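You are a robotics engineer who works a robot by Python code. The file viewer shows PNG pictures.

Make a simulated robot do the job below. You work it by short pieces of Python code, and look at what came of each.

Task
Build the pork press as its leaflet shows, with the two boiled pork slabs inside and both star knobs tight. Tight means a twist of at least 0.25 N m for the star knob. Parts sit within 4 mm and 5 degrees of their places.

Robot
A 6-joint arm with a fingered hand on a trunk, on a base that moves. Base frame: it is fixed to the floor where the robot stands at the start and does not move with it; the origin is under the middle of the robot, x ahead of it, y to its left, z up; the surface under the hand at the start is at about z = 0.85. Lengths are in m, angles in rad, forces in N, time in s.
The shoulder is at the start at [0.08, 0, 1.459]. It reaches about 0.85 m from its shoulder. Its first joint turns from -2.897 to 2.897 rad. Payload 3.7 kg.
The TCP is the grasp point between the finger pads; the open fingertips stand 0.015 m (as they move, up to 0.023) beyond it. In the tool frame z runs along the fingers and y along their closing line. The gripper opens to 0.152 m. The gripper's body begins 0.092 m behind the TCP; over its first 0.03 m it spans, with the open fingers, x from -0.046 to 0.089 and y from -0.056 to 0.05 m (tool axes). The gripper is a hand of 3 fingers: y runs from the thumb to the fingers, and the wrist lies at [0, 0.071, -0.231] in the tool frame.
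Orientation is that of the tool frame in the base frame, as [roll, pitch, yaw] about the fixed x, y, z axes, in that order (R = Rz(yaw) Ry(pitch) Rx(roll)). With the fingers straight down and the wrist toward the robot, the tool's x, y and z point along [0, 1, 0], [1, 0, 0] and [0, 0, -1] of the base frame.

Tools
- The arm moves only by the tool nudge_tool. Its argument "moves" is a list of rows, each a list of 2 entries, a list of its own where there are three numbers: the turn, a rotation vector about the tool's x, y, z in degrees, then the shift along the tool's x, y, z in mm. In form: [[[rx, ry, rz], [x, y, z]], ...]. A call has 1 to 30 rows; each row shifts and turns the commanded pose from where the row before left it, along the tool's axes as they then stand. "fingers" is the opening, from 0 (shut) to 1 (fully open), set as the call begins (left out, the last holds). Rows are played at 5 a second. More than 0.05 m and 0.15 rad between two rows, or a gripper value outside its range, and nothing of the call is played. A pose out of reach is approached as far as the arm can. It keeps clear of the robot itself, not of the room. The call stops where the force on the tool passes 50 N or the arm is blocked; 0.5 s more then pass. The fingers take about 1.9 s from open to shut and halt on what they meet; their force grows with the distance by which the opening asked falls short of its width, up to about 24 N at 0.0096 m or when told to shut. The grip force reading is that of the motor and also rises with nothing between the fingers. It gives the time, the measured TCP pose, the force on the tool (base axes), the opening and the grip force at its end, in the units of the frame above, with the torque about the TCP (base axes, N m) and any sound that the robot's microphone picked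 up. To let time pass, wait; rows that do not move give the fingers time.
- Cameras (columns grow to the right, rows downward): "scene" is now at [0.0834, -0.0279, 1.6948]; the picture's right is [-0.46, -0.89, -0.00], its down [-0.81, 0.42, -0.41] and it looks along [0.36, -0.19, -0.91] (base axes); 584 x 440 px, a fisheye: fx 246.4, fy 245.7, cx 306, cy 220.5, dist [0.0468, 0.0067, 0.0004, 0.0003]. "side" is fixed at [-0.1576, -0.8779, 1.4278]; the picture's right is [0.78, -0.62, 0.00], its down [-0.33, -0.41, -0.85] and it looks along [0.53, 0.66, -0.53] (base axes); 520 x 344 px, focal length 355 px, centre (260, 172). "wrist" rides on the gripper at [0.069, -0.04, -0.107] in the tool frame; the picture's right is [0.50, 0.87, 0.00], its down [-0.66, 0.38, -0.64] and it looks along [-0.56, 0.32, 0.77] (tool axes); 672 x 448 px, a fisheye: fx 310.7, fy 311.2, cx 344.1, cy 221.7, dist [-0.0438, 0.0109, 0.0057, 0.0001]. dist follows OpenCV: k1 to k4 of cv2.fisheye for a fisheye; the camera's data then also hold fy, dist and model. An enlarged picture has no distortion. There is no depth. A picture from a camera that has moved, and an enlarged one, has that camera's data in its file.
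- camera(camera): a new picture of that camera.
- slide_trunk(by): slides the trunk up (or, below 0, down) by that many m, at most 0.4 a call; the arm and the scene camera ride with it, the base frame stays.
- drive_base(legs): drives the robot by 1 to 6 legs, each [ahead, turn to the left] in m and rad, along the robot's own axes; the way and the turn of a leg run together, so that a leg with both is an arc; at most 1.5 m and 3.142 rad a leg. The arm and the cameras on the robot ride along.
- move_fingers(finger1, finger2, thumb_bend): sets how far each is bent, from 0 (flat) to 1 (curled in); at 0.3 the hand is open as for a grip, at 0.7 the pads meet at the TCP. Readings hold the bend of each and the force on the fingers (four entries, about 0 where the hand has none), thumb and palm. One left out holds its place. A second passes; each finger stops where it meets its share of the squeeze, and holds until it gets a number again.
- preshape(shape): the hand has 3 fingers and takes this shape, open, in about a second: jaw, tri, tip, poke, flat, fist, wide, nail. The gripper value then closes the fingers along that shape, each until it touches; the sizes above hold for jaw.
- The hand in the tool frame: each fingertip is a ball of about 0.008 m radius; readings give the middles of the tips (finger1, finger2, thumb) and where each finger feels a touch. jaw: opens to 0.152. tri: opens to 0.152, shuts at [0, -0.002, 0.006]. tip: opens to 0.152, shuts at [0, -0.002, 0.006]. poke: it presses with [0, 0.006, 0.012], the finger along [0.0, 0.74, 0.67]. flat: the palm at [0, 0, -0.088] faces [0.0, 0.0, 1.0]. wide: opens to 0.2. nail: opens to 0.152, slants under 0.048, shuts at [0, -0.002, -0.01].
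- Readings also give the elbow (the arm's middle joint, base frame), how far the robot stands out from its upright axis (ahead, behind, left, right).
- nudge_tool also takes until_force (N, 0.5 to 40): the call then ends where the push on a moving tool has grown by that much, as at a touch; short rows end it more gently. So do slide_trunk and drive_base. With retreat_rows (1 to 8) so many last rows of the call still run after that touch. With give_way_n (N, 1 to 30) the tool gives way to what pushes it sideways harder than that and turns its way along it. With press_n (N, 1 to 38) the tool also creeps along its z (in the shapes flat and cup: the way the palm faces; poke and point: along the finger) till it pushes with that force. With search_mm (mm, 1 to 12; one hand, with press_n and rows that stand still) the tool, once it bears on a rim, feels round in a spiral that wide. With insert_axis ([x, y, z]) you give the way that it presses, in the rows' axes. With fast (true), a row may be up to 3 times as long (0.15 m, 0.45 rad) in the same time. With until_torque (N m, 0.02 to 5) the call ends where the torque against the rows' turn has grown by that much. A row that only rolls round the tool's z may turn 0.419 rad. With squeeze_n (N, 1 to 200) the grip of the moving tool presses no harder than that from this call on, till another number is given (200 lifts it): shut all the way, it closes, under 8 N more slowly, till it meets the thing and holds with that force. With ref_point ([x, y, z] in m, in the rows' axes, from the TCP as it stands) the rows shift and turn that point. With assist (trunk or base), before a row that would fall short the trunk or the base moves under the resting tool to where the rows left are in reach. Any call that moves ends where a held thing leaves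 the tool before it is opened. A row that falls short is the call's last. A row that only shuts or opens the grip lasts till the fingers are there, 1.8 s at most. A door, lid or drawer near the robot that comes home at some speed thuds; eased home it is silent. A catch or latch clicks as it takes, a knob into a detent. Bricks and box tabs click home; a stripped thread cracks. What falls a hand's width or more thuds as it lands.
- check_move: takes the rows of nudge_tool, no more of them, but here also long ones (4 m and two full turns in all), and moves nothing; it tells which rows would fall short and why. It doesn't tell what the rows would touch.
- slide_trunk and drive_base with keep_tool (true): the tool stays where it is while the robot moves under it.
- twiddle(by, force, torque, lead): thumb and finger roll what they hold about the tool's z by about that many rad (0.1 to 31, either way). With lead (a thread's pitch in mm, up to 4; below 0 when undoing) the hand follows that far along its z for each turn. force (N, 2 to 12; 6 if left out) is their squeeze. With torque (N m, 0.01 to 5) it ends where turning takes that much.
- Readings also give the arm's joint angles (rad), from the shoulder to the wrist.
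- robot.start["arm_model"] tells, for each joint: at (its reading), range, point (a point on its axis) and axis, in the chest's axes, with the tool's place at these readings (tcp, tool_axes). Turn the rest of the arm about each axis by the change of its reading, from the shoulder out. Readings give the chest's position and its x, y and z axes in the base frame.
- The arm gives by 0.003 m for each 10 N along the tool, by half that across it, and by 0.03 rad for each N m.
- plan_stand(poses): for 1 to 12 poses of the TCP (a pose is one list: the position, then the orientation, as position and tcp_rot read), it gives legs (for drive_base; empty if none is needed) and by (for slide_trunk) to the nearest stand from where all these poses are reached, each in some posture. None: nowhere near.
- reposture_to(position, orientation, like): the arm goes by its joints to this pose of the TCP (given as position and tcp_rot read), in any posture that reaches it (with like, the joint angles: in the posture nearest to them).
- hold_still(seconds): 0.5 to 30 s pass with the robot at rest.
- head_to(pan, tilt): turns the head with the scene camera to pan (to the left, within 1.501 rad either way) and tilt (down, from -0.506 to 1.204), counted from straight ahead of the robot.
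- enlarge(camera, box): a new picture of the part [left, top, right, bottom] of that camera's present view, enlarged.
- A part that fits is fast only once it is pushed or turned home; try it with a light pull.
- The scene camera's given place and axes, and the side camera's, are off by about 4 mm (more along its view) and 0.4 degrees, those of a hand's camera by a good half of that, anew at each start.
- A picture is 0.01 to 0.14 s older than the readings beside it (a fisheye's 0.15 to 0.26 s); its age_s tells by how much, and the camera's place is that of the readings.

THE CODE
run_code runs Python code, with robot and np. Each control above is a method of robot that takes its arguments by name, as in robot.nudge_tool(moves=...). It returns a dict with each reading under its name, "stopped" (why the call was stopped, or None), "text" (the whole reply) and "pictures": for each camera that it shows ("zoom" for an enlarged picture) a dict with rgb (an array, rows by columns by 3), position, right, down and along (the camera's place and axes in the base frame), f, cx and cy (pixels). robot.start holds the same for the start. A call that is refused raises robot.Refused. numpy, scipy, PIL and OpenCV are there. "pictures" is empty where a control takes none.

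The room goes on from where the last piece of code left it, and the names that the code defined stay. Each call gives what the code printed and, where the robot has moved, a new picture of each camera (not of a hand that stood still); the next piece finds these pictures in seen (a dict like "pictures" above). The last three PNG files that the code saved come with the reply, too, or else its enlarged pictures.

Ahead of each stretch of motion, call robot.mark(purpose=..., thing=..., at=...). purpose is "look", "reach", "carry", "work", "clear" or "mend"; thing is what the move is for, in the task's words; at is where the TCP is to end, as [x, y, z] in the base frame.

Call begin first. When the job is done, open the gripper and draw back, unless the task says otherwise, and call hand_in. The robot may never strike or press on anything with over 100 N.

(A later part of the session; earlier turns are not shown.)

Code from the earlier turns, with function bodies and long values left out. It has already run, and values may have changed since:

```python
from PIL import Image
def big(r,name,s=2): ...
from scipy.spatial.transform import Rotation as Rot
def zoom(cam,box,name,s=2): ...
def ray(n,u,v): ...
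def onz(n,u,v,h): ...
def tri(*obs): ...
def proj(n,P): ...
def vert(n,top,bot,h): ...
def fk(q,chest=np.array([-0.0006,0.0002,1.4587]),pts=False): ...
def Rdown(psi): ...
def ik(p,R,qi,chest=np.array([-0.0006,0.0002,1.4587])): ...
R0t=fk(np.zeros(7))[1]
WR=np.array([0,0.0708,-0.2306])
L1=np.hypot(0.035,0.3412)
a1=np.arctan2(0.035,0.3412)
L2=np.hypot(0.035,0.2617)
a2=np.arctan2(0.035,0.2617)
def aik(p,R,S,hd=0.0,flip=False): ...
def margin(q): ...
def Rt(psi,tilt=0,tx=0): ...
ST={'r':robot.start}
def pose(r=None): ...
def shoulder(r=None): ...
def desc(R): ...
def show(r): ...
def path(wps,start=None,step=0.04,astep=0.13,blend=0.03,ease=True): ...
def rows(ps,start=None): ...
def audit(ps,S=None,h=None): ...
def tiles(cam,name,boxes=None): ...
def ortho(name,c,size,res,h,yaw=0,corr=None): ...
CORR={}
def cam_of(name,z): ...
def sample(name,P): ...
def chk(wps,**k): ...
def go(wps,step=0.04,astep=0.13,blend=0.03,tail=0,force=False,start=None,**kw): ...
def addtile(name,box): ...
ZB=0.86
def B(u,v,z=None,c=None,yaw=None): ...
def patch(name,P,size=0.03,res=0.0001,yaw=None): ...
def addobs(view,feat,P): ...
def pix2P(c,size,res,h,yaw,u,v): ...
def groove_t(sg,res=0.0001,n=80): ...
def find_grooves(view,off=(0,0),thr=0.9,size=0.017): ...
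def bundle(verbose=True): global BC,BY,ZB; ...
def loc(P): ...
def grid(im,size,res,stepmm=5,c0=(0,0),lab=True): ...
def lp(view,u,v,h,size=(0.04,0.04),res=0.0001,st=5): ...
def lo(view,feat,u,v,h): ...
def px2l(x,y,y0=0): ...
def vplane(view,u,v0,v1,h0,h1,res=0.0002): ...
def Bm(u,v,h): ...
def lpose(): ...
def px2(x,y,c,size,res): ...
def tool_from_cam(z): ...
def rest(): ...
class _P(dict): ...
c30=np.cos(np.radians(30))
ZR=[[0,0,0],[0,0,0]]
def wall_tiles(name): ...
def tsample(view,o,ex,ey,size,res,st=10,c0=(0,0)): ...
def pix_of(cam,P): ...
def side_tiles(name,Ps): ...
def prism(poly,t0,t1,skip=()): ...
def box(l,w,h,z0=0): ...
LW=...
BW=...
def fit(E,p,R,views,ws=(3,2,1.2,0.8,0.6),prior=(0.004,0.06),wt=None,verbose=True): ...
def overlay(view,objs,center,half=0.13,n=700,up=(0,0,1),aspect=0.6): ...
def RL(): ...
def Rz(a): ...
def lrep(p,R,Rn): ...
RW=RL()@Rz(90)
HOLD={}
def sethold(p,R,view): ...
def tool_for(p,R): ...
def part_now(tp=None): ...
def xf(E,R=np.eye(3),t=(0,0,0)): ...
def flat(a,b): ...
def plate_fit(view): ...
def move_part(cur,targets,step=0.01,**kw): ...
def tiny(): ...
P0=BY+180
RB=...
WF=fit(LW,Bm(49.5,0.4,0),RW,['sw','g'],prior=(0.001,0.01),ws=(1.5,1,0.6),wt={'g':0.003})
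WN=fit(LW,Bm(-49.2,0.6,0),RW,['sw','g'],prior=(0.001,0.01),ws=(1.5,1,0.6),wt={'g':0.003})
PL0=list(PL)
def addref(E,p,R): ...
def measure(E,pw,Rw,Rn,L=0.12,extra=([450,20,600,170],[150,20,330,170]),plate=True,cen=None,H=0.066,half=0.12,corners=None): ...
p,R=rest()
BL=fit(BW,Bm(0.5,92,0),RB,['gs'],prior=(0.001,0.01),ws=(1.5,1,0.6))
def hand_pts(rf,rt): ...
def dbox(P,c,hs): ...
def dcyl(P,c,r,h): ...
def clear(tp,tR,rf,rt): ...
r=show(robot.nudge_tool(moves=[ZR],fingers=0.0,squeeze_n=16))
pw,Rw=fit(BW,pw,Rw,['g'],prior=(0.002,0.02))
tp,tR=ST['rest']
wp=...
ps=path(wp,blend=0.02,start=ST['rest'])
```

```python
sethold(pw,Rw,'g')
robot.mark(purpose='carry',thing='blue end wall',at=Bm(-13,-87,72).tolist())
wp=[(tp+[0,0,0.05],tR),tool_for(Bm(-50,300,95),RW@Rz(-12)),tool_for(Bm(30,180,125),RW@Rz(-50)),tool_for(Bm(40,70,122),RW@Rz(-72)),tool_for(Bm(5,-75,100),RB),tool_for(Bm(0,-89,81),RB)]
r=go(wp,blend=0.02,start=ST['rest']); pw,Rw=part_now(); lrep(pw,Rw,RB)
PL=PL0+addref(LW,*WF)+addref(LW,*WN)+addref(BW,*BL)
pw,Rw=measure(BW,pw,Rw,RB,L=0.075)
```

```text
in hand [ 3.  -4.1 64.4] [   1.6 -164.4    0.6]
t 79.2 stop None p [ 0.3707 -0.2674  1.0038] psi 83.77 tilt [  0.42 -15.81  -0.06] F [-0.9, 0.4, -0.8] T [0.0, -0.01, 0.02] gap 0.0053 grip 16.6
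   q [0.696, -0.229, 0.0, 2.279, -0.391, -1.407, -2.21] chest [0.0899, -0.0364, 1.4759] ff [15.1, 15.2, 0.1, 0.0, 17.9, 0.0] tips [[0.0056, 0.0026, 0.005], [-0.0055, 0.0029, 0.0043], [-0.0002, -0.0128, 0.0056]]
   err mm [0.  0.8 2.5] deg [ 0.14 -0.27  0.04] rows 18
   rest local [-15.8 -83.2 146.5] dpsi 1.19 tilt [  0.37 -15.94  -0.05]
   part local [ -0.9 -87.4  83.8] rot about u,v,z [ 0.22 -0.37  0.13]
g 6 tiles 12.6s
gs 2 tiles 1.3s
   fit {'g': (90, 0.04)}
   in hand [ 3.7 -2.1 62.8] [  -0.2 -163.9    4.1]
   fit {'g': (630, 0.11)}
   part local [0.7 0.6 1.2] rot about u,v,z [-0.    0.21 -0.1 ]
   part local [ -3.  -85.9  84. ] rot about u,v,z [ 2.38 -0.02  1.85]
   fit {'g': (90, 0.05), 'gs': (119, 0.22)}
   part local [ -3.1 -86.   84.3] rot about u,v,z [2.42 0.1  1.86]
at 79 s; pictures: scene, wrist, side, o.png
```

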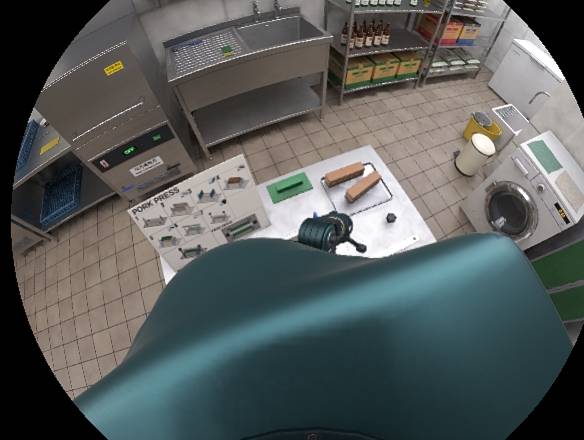

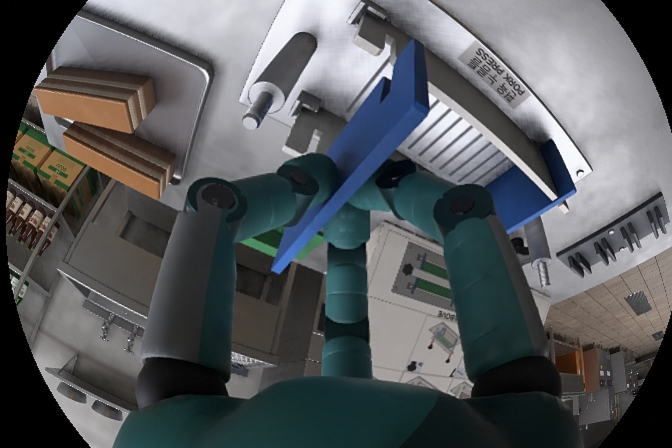

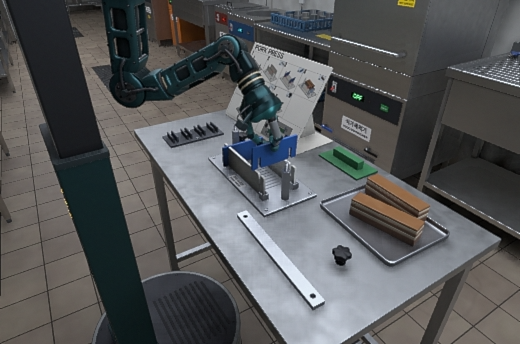

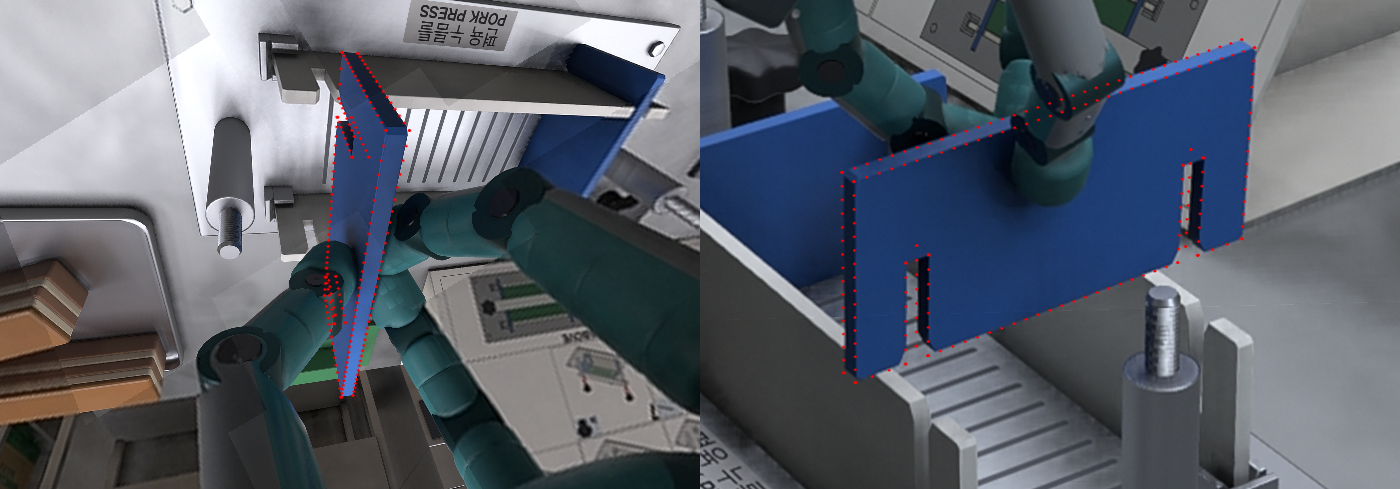

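```python
r=move_part((pw,Rw),[(Bm(-0.3,-90.4,71.5),RB)],step=0.008,astep=0.05,until_force=5)
pw,Rw=part_now(); lrep(pw,Rw,RB)
pw,Rw=measure(BW,pw,Rw,RB,L=0.075)
for h in (20,14,11,8,4,0):
    tp,tR=tool_for(Bm(0.4,-91.2,h),RB); print(h,loc(tp).round(1),clear(tp,tR,8,12.6),clear(tp,tR,15,17))
```

```text
t 80.4 stop None p [ 0.3737 -0.2678  0.9888] psi 82.14 tilt [  3.1  -15.95  -0.43] F [-0.7, 0.0, -0.8] T [-0.01, 0.01, 0.0] gap 0.0053 grip 16.4
   q [0.639, -0.253, 0.0, 2.229, -0.482, -1.337, -2.105] chest [0.0899, -0.0367, 1.4759] ff [15.4, 15.5, 0.0, 0.0, 17.9, 0.0] tips [[0.0056, 0.0026, 0.005], [-0.0055, 0.0029, 0.0043], [-0.0002, -0.0128, 0.0056]]
   err mm [ 1.5  0.6 -2.2] deg [-0.31  0.11  0.14] rows 3
   rest local [-11.9 -84.3 133.2] dpsi -0.47 tilt [  3.06 -16.07  -0.43]
   part local [  1.8 -89.8  72. ] rot about u,v,z [-0.31  0.04  0.08]
g 6 tiles 12.4s
gs 2 tiles 1.7s
   fit {'g': (86, 0.04)}
   in hand [ 3.8 -2.  62.8] [  -0.3 -163.7    4.2]
   fit {'g': (598, 0.12)}
   part local [-0.1 -0.4  1.5] rot about u,v,z [-0.28  0.37  0.21]
   part local [  1.  -89.6  70.1] rot about u,v,z [ 0.06 -0.21 -0.04]
   fit {'g': (84, 0.05), 'gs': (121, 0.14)}
   part local [  1.3 -89.6  70.1] rot about u,v,z [ 0.04 -0.31 -0.13]
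20 [-13.4 -86.   81.2] {'post': np.float64(12.0), 'long': np.float64(12.4), 'blue': np.float64(1.1)} {'post': np.float64(9.7), 'long': np.float64(9.3), 'blue': np.float64(2.6)}
14 [-13.4 -86.   75.2] {'post': np.float64(10.1), 'long': np.float64(7.3), 'blue': np.float64(-2.9)} {'post': np.float64(7.6), 'long': np.float64(4.6), 'blue': np.float64(0.7)}
11 [-13.4 -86.   72.2] {'post': np.float64(9.2), 'long': np.float64(4.9), 'blue': np.float64(-4.7)} {'post': np.float64(6.9), 'long': np.float64(2.2), 'blue': np.float64(-0.4)}
8 [-13.4 -86.   69.2] {'post': np.float64(8.4), 'long': np.float64(2.8), 'blue': np.float64(-5.0)} {'post': np.float64(6.2), 'long': np.float64(-0.1), 'blue': np.float64(-0.6)}
4 [-13.4 -86.   65.2] {'post': np.float64(7.5), 'long': np.float64(-0.1), 'blue': np.float64(-5.0)} {'post': np.float64(5.5), 'long': np.float64(-3.2), 'blue': np.float64(-0.6)}
0 [-13.4 -86.   61.2] {'post': np.float64(6.7), 'long': np.float64(-2.9), 'blue': np.float64(-5.0)} {'post': np.float64(5.0), 'long': np.float64(-6.2), 'blue': np.float64(-0.6)}
at 80 s; pictures: scene, wrist, side, o.png
```

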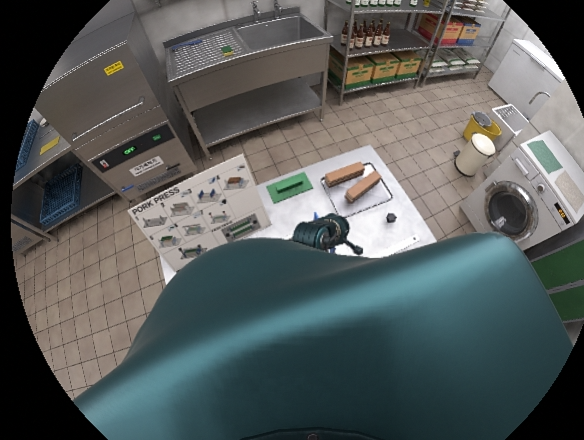

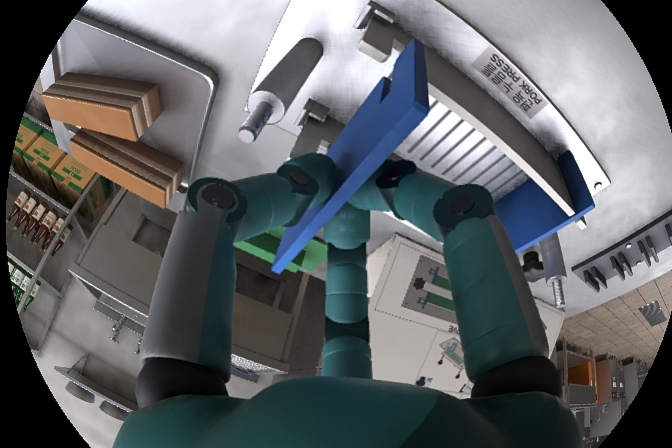

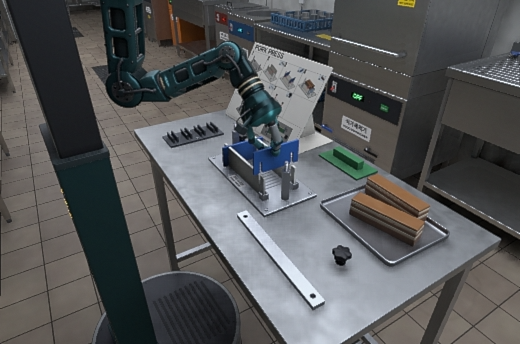

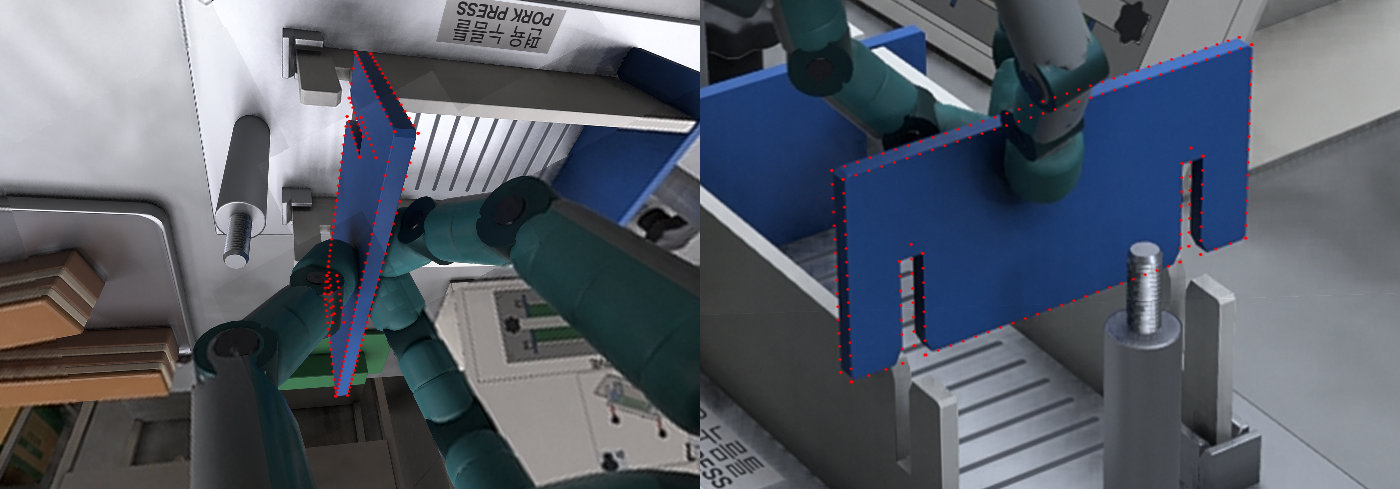

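```python
r=move_part((pw,Rw),[(Bm(0.7,-91.0,66),RB),(Bm(0.7,-91.0,9.5),RB)],step=0.012,astep=0.05,until_force=5)
pw,Rw=part_now(); lrep(pw,Rw,RB)
side_tiles('gs',[pw+Rw@[x,0,z] for x in (-.075,.075) for z in (0,.1)])
pw,Rw=fit(BW,pw,Rw,['gs'],prior=(0.002,0.02)); lrep(pw,Rw,RB)
Image.fromarray(overlay('gs',[(BW,pw,Rw)],Bm(0,-92,55),0.09,800,aspect=0.8)).save('o.png')
```

```text
t 83.3 stop None p [ 0.3739 -0.2701  0.9288] psi 82.06 tilt [  2.93 -16.18  -0.42] F [-0.8, -0.3, -0.2] T [-0.03, 0.03, 0.04] gap 0.0055 grip 15.9
   q [0.644, -0.278, 0.0, 2.016, -0.518, -1.127, -1.986] chest [0.09, -0.0368, 1.4759] ff [15.9, 15.6, 0.0, 0.0, 18.0, 0.0] tips [[0.0056, 0.0026, 0.005], [-0.0055, 0.0029, 0.0043], [-0.0002, -0.0128, 0.0056]]
   err mm [ 1.1 -0.5 -1.4] deg [ 0.12 -0.43 -0.26] rows 7
   rest local [-11.4 -86.   71.3] dpsi -0.61 tilt [  2.88 -16.07  -0.41]
   part local [  2.2 -91.2  10.1] rot about u,v,z [-0.04  0.15  0.04]
gs 2 tiles 1.6s
   fit {'gs': (92, 0.05)}
   part local [  1.3 -90.9   9.2] rot about u,v,z [0.11 0.3  0.04]
at 83 s; pictures: scene, wrist, side, o.png
```

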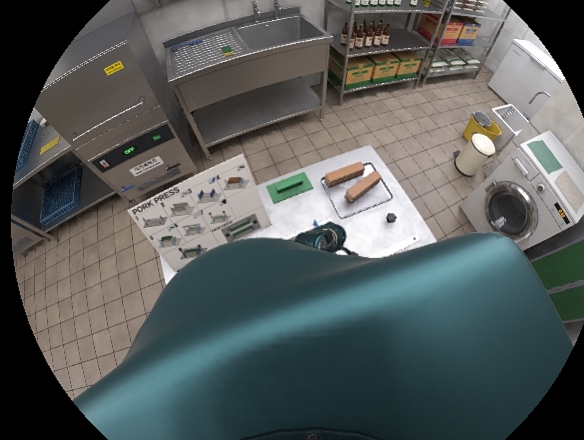

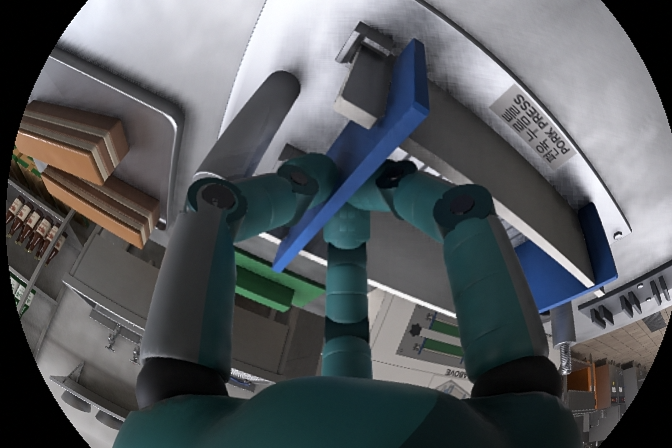

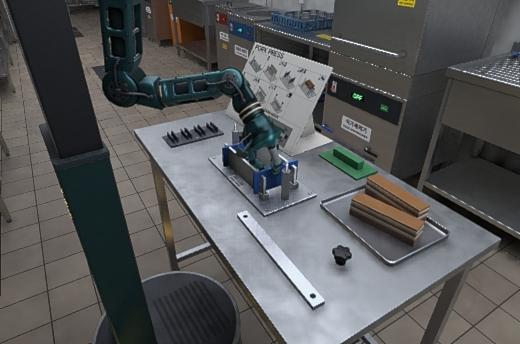

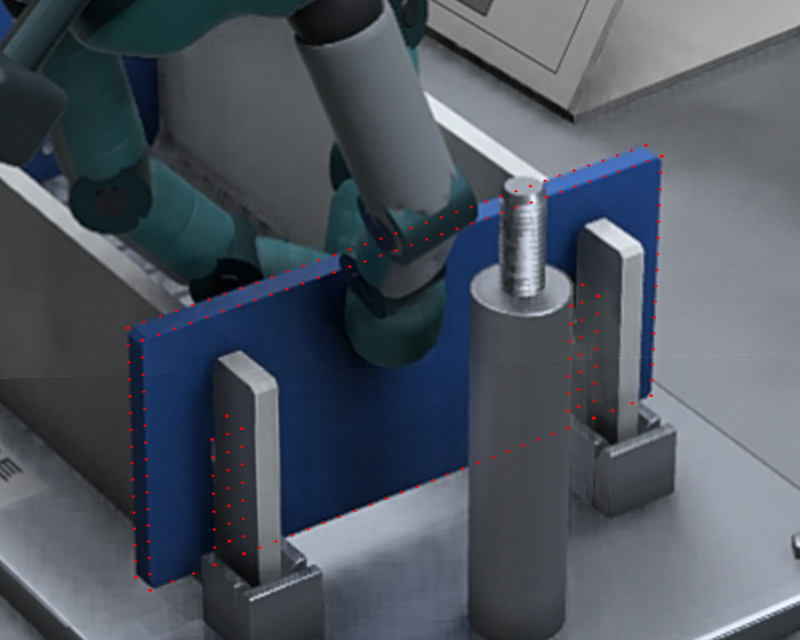

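```python
robot.mark(purpose='clear',thing='blue end wall',at=Bm(-12,-86,140).tolist())
r=show(robot.nudge_tool(moves=[ZR],fingers=0.12))
side_tiles('gs',[pw+Rw@[x,0,z] for x in (-.075,.075) for z in (0,.1)])
BR=fit(BW,Bm(1,-91,0.5),RB,['gs'],prior=(0.002,0.02)); lrep(*BR,RB)
Image.fromarray(overlay('gs',[(BW,*BR)],Bm(0,-92,55),0.09,700,aspect=0.8)).save('o.png')
PK=box(167,41.5,50)
PA=(Bm(142.5,-346,-5),RW@Rz(14.4)); PB=(Bm(224,-306,-5),RW)
for nm,a in (('A',PA),('B',PB)):
    for H in (49,51,53):
        b=fit(box(166.5,41,H),*a,['w0','h3','s0'],prior=(0.003,0.02),ws=(2,1.2,0.8)); print(nm,H); lrep(*b,RW)
Image.fromarray(np.hstack([overlay(v,[(box(166.5,41,51),*PA),(box(166.5,41,51),*PB)],Bm(180,-325,20),0.12,750,aspect=0.8) for v in ('w0','s0')])).save('o2.png')
```

```text
t 84.8 stop None p [ 0.3754 -0.2695  0.9292] psi 82.03 tilt [  3.04 -16.12  -0.43] F [2.0, -1.0, 2.4] T [0.04, 0.03, 0.0] gap 0.0183 grip 0.0
   q [0.642, -0.276, 0.0, 2.016, -0.518, -1.129, -1.986] chest [0.0899, -0.0381, 1.4749] ff [2.6, 0.1, 0.0, 0.0, 0.0, 0.1] tips [[0.0143, 0.0082, 0.0066], [-0.0151, 0.0087, 0.0059], [0.0004, -0.0178, 0.0053]]
gs 2 tiles 1.6s
   fit {'gs': (100, 0.08)}
   part local [ -0.3 -90.5   0. ] rot about u,v,z [-0.01 -0.26 -0.17]
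   fit {'w0': (118, 0.09), 'h3': (118, 0.37), 's0': (84, 0.3)}
A 49
   part local [ 142.8 -345.9   -2.2] rot about u,v,z [ 0.09 -1.7  14.35]
   fit {'w0': (117, 0.05), 'h3': (114, 0.19), 's0': (79, 0.22)}
A 51
   part local [ 143.3 -345.8   -4. ] rot about u,v,z [ 0.08 -2.3  14.32]
   fit {'w0': (115, 0.04), 'h3': (112, 0.3), 's0': (83, 0.48)}
A 53
   part local [ 144.3 -346.4   -6.7] rot about u,v,z [-0.25 -2.83 14.18]
   fit {'w0': (121, 0.15), 'h3': (119, 0.38), 's0': (70, 0.55)}
B 49
   part local [ 225.9 -306.3   -2.3] rot about u,v,z [ 0.27 -3.31  0.22]
   fit {'w0': (108, 0.07), 'h3': (118, 0.38), 's0': (73, 0.54)}
B 51
   part local [ 227.9 -306.7   -5.5] rot about u,v,z [-0.15 -4.22 -0.08]
   fit {'w0': (106, 0.1), 'h3': (108, 0.17), 's0': (74, 0.36)}
B 53
   part local [ 225.4 -306.7   -9.2] rot about u,v,z [-0.01  2.27  0.02]
at 85 s; pictures: scene, wrist, side, o.png, o2.png
```

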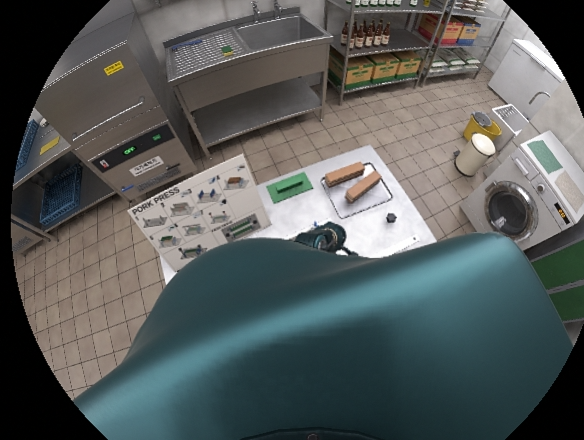

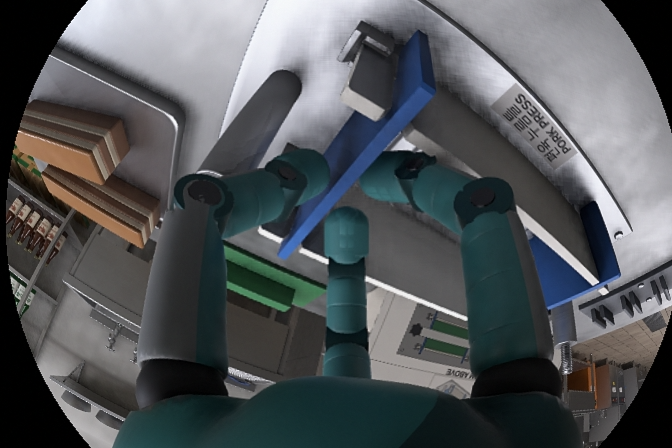

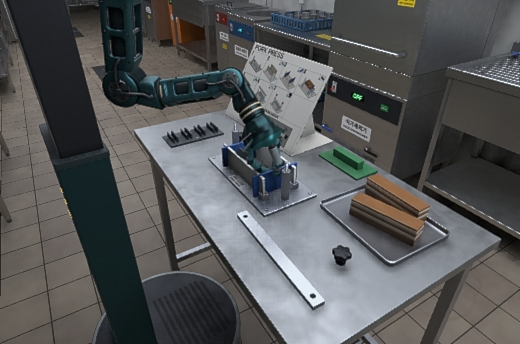

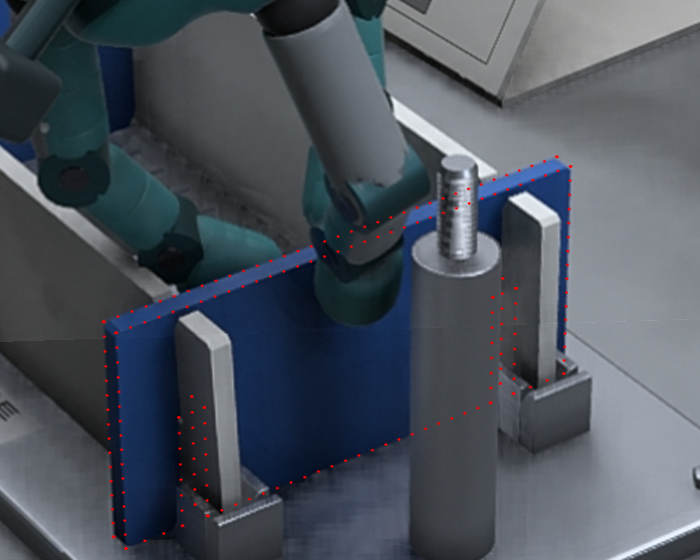

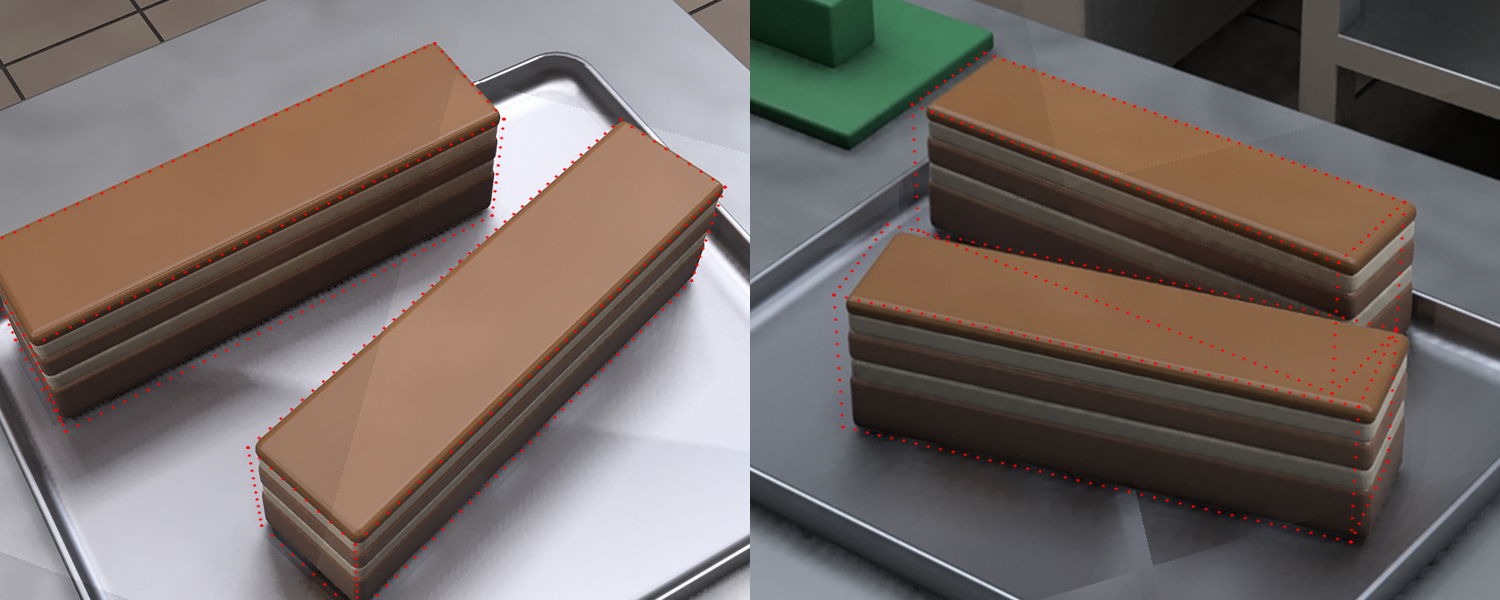

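```python
PL=PL0+addref(LW,*WF)+addref(LW,*WN)+addref(BW,*BL)+addref(BW,*BR)
p,R=rest()
def gpos(a,back=9.5,h=47):  # TCP for a grip across a part, psi = part yaw+90
    return np.r_[(a[0]+a[1]@[0,back/1000,0])[:2],ZB+h/1000]
GA=gpos(PA); print(loc(GA))
top=np.r_[GA[:2],1.065]
def swing(pa,pb,psa,psb,tla,txm,n=12):
    W=[]
    for s in np.linspace(0,1,n+1)[1:]:
        ps=psa+(psb-psa)*s; pos=pa+(pb-pa)*s; S,h=shoulder(); az=np.degrees(np.arctan2(*(pos-S)[1::-1])); rel=np.radians(ps-az)
        k=txm*max(0,np.cos(np.clip(rel*0.75,-np.pi/2,np.pi/2)))
        W.append((pos,Rt(ps,tla*max(0,1-3*s),k)))
    return W
W1=(p+[0.003,0,0.062],R); W2=(Bm(20,-130,160),Rt(55,-10,-6))
for txm in (-25,):
    W=swing(W2[0],top,55,P0+14.4-360,-10,txm)
    ps=path(W,start=W2,astep=0.148,step=0.048); print(len(ps)); audit(ps)
print(chk([W1,W2],start=(p,R)))
```

```text
rest local [-11.5 -85.8  72.4] dpsi -0.64 tilt [  2.88 -16.11  -0.41]
[ 133.2985 -348.3626   47.    ]
29
[ 0.401 -0.322  1.018] 52 [ 0.68  0.12  2.02 -0.59 -1.87 -1.86] 0.14
[ 0.404 -0.33   1.02 ] 44 [ 0.7   0.18  1.96 -0.59 -1.95 -1.77] 0.06
[ 0.407 -0.339  1.022] 36 [ 0.73  0.22  1.91 -0.58 -2.02 -1.67] -0.01
[ 0.41  -0.347  1.024] 28 [ 0.75  0.26  1.86 -0.56 -2.08 -1.56] -0.08
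[ 0.413 -0.355  1.025] 19 [ 0.78  0.3   1.82 -0.52 -2.14 -1.44] -0.13
[ 0.416 -0.363  1.027] 11 [ 0.81  0.33  1.78 -0.48 -2.19 -1.31] -0.18
[ 0.419 -0.372  1.029] 3 [ 0.83  0.36  1.74 -0.42 -2.24 -1.18] -0.23
[ 0.422 -0.38   1.03 ] -6 [ 0.85  0.38  1.71 -0.36 -2.27 -1.03] -0.26
[ 0.425 -0.388  1.032] -14 [ 0.87  0.4   1.69 -0.29 -2.3  -0.87] -0.29
[ 0.428 -0.396  1.034] -23 [ 0.88  0.41  1.67 -0.22 -2.32 -0.7 ] -0.31
[ 0.431 -0.405  1.035] -31 [ 0.88  0.43  1.65 -0.16 -2.33 -0.53] -0.32
[ 0.434 -0.413  1.037] -39 [ 0.88  0.44  1.63 -0.1  -2.33 -0.35] -0.32
[ 0.437 -0.422  1.039] -47 [ 0.88  0.46  1.6  -0.05 -2.33 -0.16] -0.32
[ 0.44  -0.43   1.041] -56 [ 0.87  0.48  1.57  0.01 -2.32  0.02] -0.31
[ 0.443 -0.438  1.042] -64 [ 0.87  0.51  1.52  0.06 -2.3   0.2 ] -0.29
[ 0.446 -0.447  1.044] -72 [ 0.86  0.55  1.47  0.11 -2.28  0.37] -0.27
[ 0.449 -0.455  1.046] -80 [ 0.86  0.59  1.4   0.16 -2.24  0.54] -0.24
[ 0.452 -0.463  1.047] -89 [ 0.87  0.63  1.33  0.21 -2.2   0.7 ] -0.20
[ 0.455 -0.472  1.049] -97 [ 0.87  0.68  1.24  0.26 -2.15  0.85] -0.15
[ 0.458 -0.48   1.051] -105 [ 0.88  0.73  1.15  0.31 -2.09  0.99] -0.09
[ 0.461 -0.488  1.053] -113 [ 0.89  0.78  1.06  0.35 -2.03  1.12] -0.02
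[ 0.464 -0.496  1.054] -121 [ 0.91  0.84  0.96  0.4  -1.95  1.24] 0.06
[ 0.467 -0.505  1.056] -129 [ 0.93  0.89  0.86  0.44 -1.87  1.34] 0.14
[ 0.47  -0.513  1.058] -137 [ 0.95  0.93  0.76  0.48 -1.78  1.44] 0.23
[ 0.473 -0.521  1.059] -145 [ 0.97  0.97  0.68  0.52 -1.69  1.53] 0.30
[ 0.476 -0.529  1.061] -153 [ 0.99  1.    0.62  0.56 -1.59  1.62] 0.23
[ 0.479 -0.537  1.063] -161 [ 1.01  1.01  0.59  0.6  -1.51  1.71] 0.21
[ 0.482 -0.545  1.064] -169 [ 1.02  1.01  0.6   0.63 -1.44  1.81] 0.21
[ 0.484 -0.549  1.065] -173 [ 1.03  1.    0.61  0.64 -1.4   1.86] 0.22
every row is in reach
fingertips at the last pose, as now bent (base frame): [[0.392, -0.304, 1.01], [0.416, -0.319, 1.015], [0.389, -0.333, 1.01]]
at 85 s; pictures: scene, wrist, side
```

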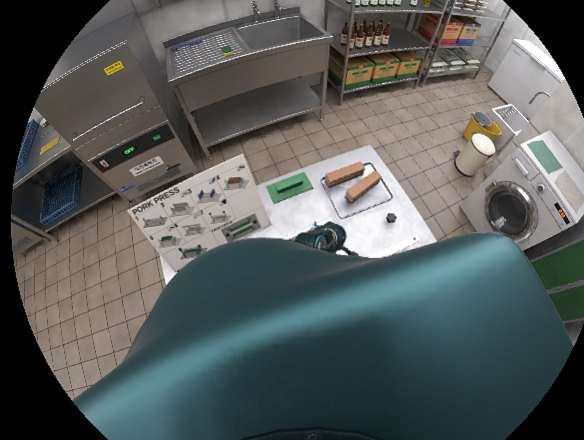

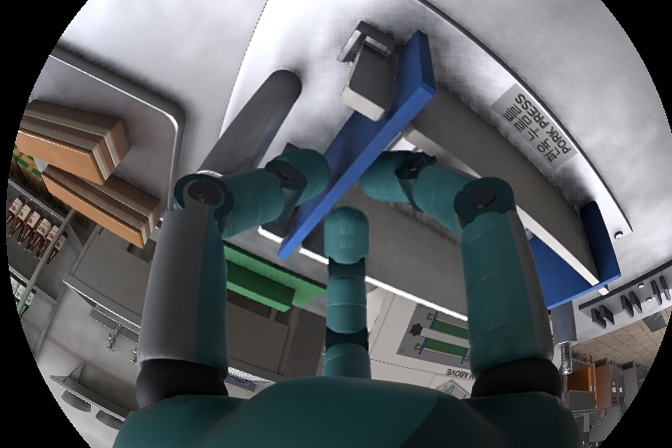

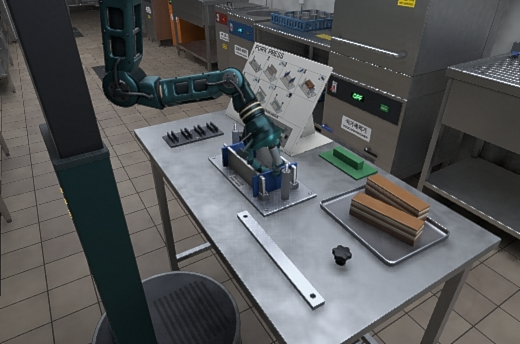

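```python
def fkw(q,S=None,h=None):
    if S is None: S,h=shoulder()
    az=h-q[0]; Rf=Rot.from_rotvec([0,0,az]).as_matrix()
    w=np.array([L1*np.sin(q[1]+a1)+L2*np.sin(q[1]+q[3]-a2),0,-L1*np.cos(q[1]+a1)-L2*np.cos(q[1]+q[3]-a2)])
    R=Rf@Rot.from_rotvec([0,-(q[1]+q[3]),0]).as_matrix()@Rot.from_euler('ZYZ',[-q[4],-q[5],-q[6]]).as_matrix()@R0t
    return S+Rf@w-R@WR,R
def jpath(A,Bp,n=14,bump=None):
    S,h=shoulder(); qa=aik(np.array(A[0]),A[1],S,h); qb=aik(np.array(Bp[0]),Bp[1],S,h)
    return [fkw(qa+(qb-qa)*s+(0 if bump is None else np.array(bump)*np.sin(np.pi*s))) for s in np.linspace(0,1,n+1)[1:]]
TOPA=(top,Rt(P0+14.4))
W2=(Bm(15,-115,158),Rt(62,-12,-4))
W=jpath(W2,TOPA)
print(np.array([np.r_[loc(w[0]),np.degrees(np.arccos(-w[1][2,2]))] for w in W]).round(0)); print(len(path(W,start=W2,astep=0.147)))
robot.mark(purpose='clear',thing='blue end wall',at=W2[0].tolist())
r=go([W1,W2],start=(p,R),blend=0.015)
p,R=rest(); W=jpath((p,R),TOPA); print(chk(W,start=(p,R),astep=0.147,step=0.048))
```

```text
code60:14: RuntimeWarning: invalid value encountered in arccos
  print(np.array([np.r_[loc(w[0]),np.degrees(np.arccos(-w[1][2,2]))] for w in W]).round(0)); print(len(path(W,start=W2,astep=0.147)))
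[[  62. -133.  157.   23.]
 [ 104. -155.  161.   33.]
 [ 139. -183.  169.   42.]
 [ 166. -214.  178.   49.]
 [ 184. -248.  187.   54.]
 [ 194. -283.  194.   57.]
 [ 195. -316.  199.   58.]
 [ 189. -345.  199.   56.]
 [ 179. -366.  197.   51.]
 [ 166. -380.  194.   44.]
 [ 153. -384.  190.   35.]
 [ 142. -379.  190.   25.]
 [ 135. -366.  195.   13.]
 [ 133. -348.  207.   nan]]
31
t 86.5 stop None p [ 0.3985 -0.3019  1.0138] psi 62.74 tilt [ -3.62 -11.42   0.36] F [0.0, 0.1, 0.5] T [-0.04, 0.0, 0.02] gap 0.0186 grip 0.0
   q [0.639, 0.024, 0.0, 2.108, -0.579, -1.744, -1.957] chest [0.0898, -0.038, 1.4749] ff [0.0, 0.1, 0.1, 0.0, 0.0, 0.0] tips [[0.0156, 0.0093, 0.0061], [-0.0151, 0.0087, 0.0059], [0.0004, -0.0178, 0.0053]]
   err mm [ 2.5  0.3 -1.7] deg [ 0.02  0.67 -0.05] rows 6
   rest local [  15.6 -115.1  156.9] dpsi -19.78 tilt [ -3.68 -11.6    0.37]
Traceback (most recent call last):
  File "code60", line 17, in <module>
    p,R=rest(); W=jpath((p,R),TOPA); print(chk(W,start=(p,R),astep=0.147,step=0.048))
                                           ~~~^^^^^^^^^^^^^^^^^^^^^^^^^^^^^^^^^^^^^^
  File "code16", line 4, in chk
    t=robot.check_move(moves=rows(path(wps,**k)))['text']; return t
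      ~~~~~~~~~~~~~~~~^^^^^^^^^^^^^^^^^^^^^^^^^^^
Refused: the rows must be a list of 1 to 30 entries
at 87 s; pictures: scene, wrist, side
```

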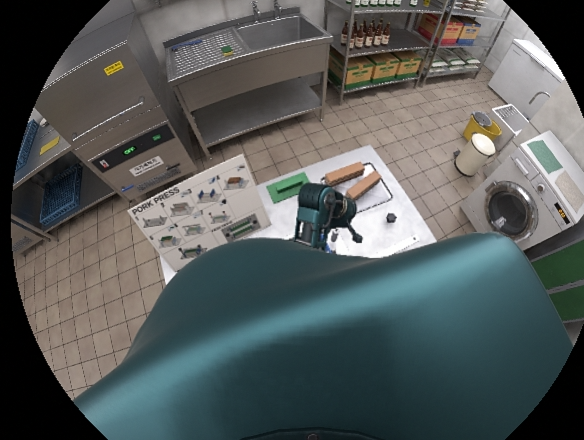

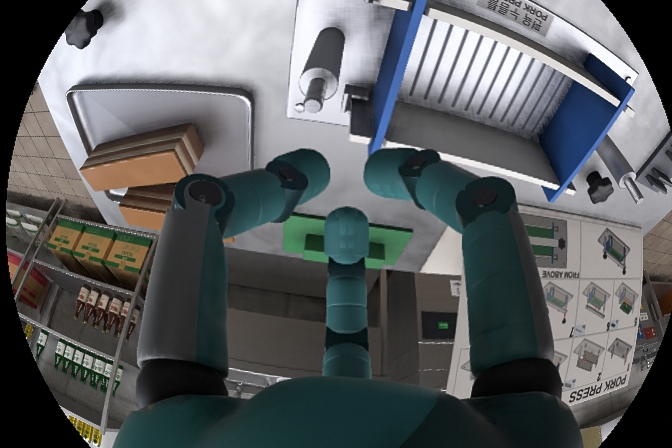

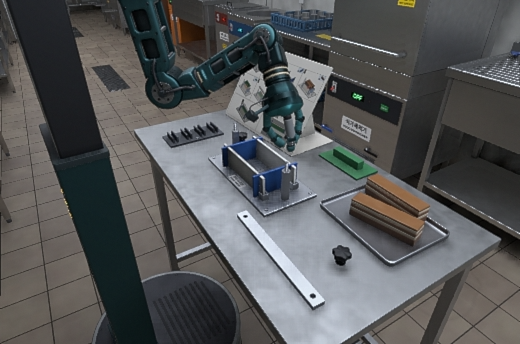

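```python
tiles('wrist','w5',[[x,y,x+130,y+130] for x,y in [(40,0),(60,100),(160,60),(270,0),(270,170),(380,0),(480,20),(540,110)]])
W=jpath((p,R),TOPA,bump=[0,0,0,0,0,-0.3,0])
print(np.array([np.r_[loc(w[0]),np.degrees(np.arccos(min(1,-w[1][2,2])))] for w in W]).round(0)[::2]); print(len(path(W,start=(p,R),astep=0.147,step=0.048)))
robot.mark(purpose='reach',thing='boiled pork slab',at=GA.tolist())
r=go(W,start=(p,R),astep=0.147,step=0.048,fingers=0.5); rest()
tiles('wrist','w6'); 
Image.fromarray(np.hstack([lp(v,185,-330,45,(0.2,0.22),0.0004,20) for v in ('w6','w5','w0')])).save('o.png')
```

```text
w5 8 tiles 17.4s
[[  53. -123.  151.   21.]
 [ 110. -158.  150.   33.]
 [ 144. -212.  154.   40.]
 [ 153. -271.  160.   40.]
 [ 145. -321.  167.   36.]
 [ 131. -350.  175.   27.]
 [ 127. -354.  192.   11.]]
30
t 92.9 stop None p [ 0.4832 -0.5505  1.0663] psi -172.96 tilt [ 0.44 -0.06 -0.  ] F [0.0, 0.4, 0.1] T [0.0, 0.01, -0.01] gap 0.0749 grip 0.0
   q [1.047, 0.993, 0.0, 0.63, 0.674, -1.408, 1.85] chest [0.0897, -0.0381, 1.4749] ff [0.0, 0.0, 0.1, 0.0, 0.0, 0.0] tips [[0.0396, 0.0237, 0.0063], [-0.0401, 0.0229, 0.0062], [-0.0001, -0.0461, 0.0053]]
   err mm [-0.4 -1.7  1.3] deg [ 0.11 -0.42 -0.03] rows 30
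   rest local [ 132.5 -349.1  209. ] dpsi 14.27 tilt [ 0.41 -0.11 -0.  ]
w6 15 tiles 29.2s
at 93 s; pictures: scene, wrist, side, o.png
```

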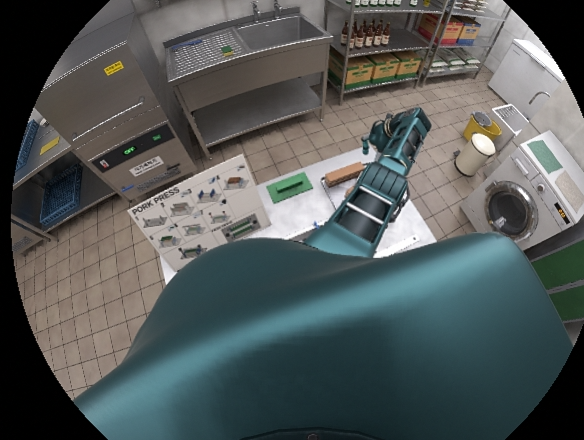

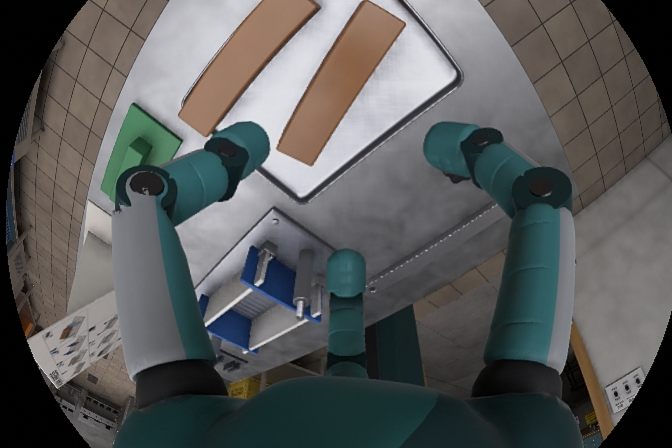

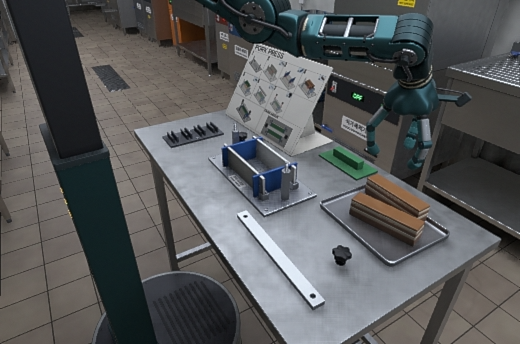

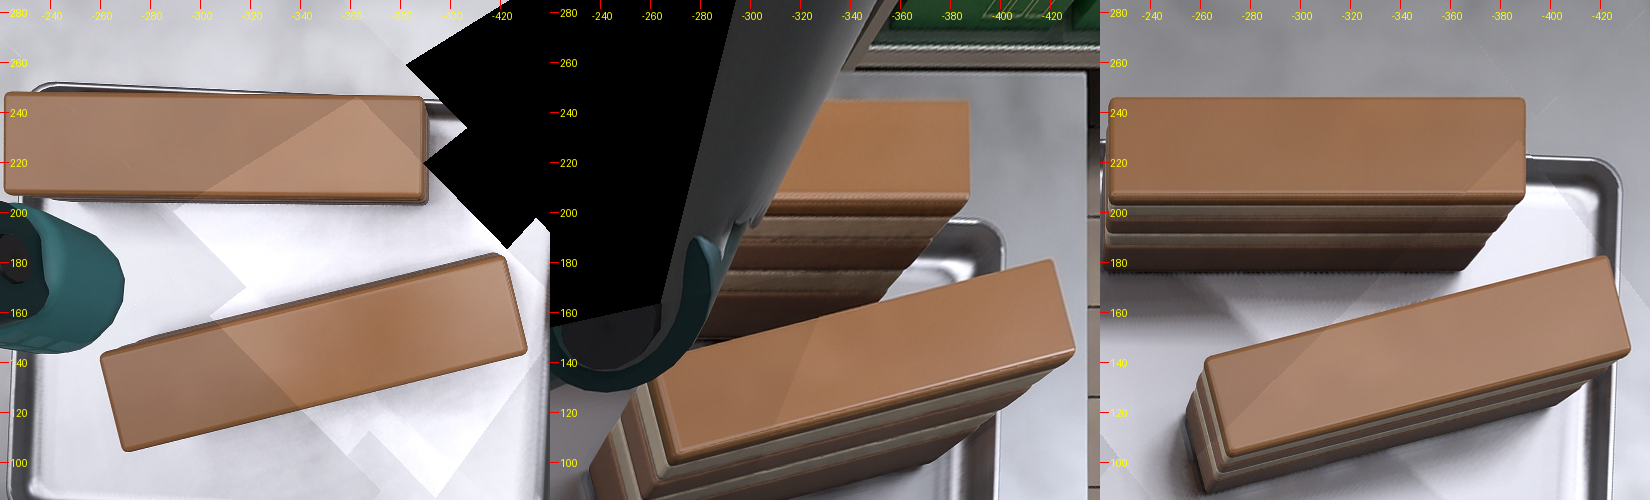

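```python
r=show(robot.slide_trunk(by=-0.167)); p,R=rest()
r=show(robot.nudge_tool(moves=[[[0.0,0,0.3],[-1.0,-2.0,0]],ZR,ZR,ZR,ZR,ZR],fingers=0.0,squeeze_n=12)); print(r.get('touch')); rest()
```

```text
t 95.5 stop None p [ 0.4837 -0.5479  0.8997] psi -172.96 tilt [0.32 0.06 0.  ] F [0.0, 0.4, -0.8] T [0.02, 0.03, 0.0] gap 0.0749 grip 0.1
   q [1.047, 0.99, 0.0, 0.637, 0.674, -1.41, 1.848] chest [0.0902, -0.0366, 1.3078] ff [0.0, 0.1, 0.0, 0.0, 0.1, 0.1] tips [[0.0396, 0.0237, 0.0063], [-0.0401, 0.0229, 0.0062], [-0.0001, -0.0461, 0.0053]]
   rest local [ 131.5 -348.1   41.8] dpsi 14.45 tilt [ 0.22 -0.01 -0.  ]
t 97.2 stop None p [ 0.4837 -0.5476  0.8994] psi -173.42 tilt [0.26 0.06 0.  ] F [-1.6, 0.9, 0.5] T [0.01, -0.03, 0.04] gap 0.0529 grip 11.9
   q [1.044, 0.983, 0.0, 0.651, 0.672, -1.408, 1.862] chest [0.0902, -0.0367, 1.3077] ff [6.0, 7.9, 0.0, 0.0, 13.6, 0.0] tips [[0.0288, 0.0167, 0.0037], [-0.0272, 0.0165, 0.0057], [-0.0002, -0.0349, 0.0064]]
[[0.0278, 0.0104, 0.0052], [-0.0271, 0.0105, 0.0059], [-0.0001, -0.0298, 0.0055]]
   rest local [ 133.8 -346.    42.9] dpsi 13.91 tilt [ 0.39 -0.02 -0.  ]
at 97 s; pictures: scene, wrist, side
```

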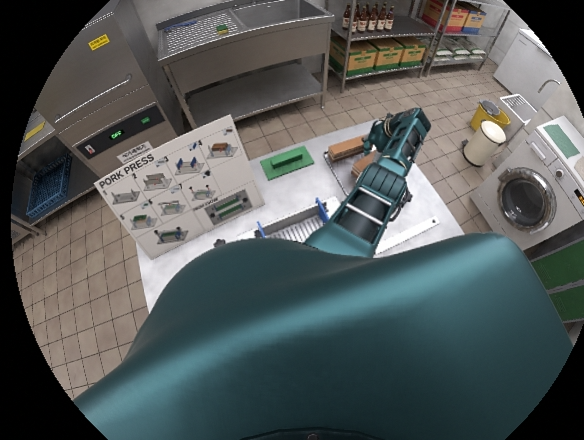

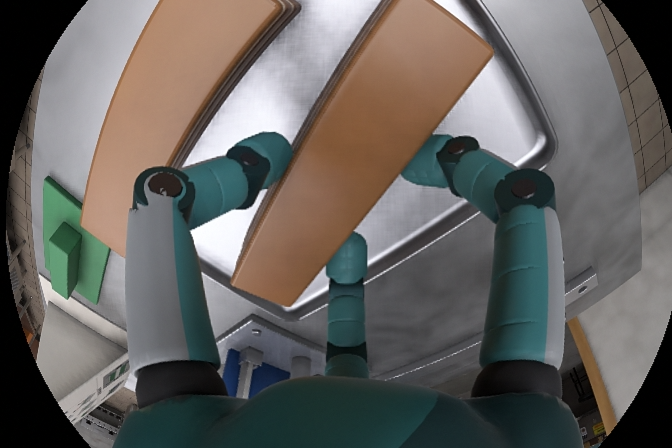

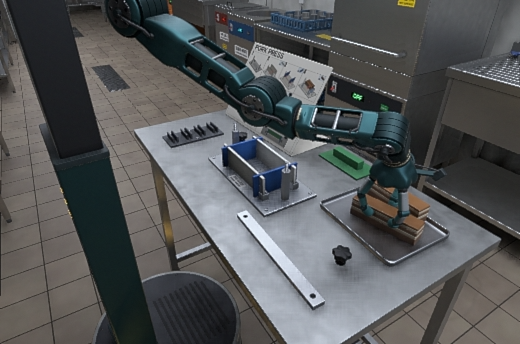

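```python
def pork_tiles(n): tiles('wrist',n,[[350,0,520,110],[300,0,600,40],[200,210,330,330],[280,80,460,240],[220,120,360,290],[60,0,620,340]])
pork_tiles('g'); CORR.pop('@g',None)
side_tiles('gs',[PA[0]+PA[1]@[x,0,z] for x in (-.085,.085) for z in (0,.06)])
Image.fromarray(np.vstack([tsample('g',[0,-10,-1],[-1,0,0],[0,1,0],(200,70),0.16,10,(-10,0))])).save('o.png')
def vpl(view,a,y,x0,x1,h0,h1,res=0.16):
    X,H=np.meshgrid(np.arange(x1,x0,-res)-res/2,np.arange(h1,h0,-res)-res/2)
    P=a[0]+np.stack([X,X*0+y,H],-1)/1000@a[1].T
    return grid(sample(view,P),None,res/1000,10,((h0+h1)/2,(x0+x1)/2))
PA=(Bm(143.3,-345.5,-5),RW@Rz(14))
Image.fromarray(np.vstack([vpl('gs',PA,20.3,-100,100,-10,70),vpl('w5',PA,20.3,-100,100,-10,60)])).save('o2.png')
```

```text
g 6 tiles 15.2s
gs 2 tiles 2.7s
at 97 s; pictures: o.png, o2.png
```

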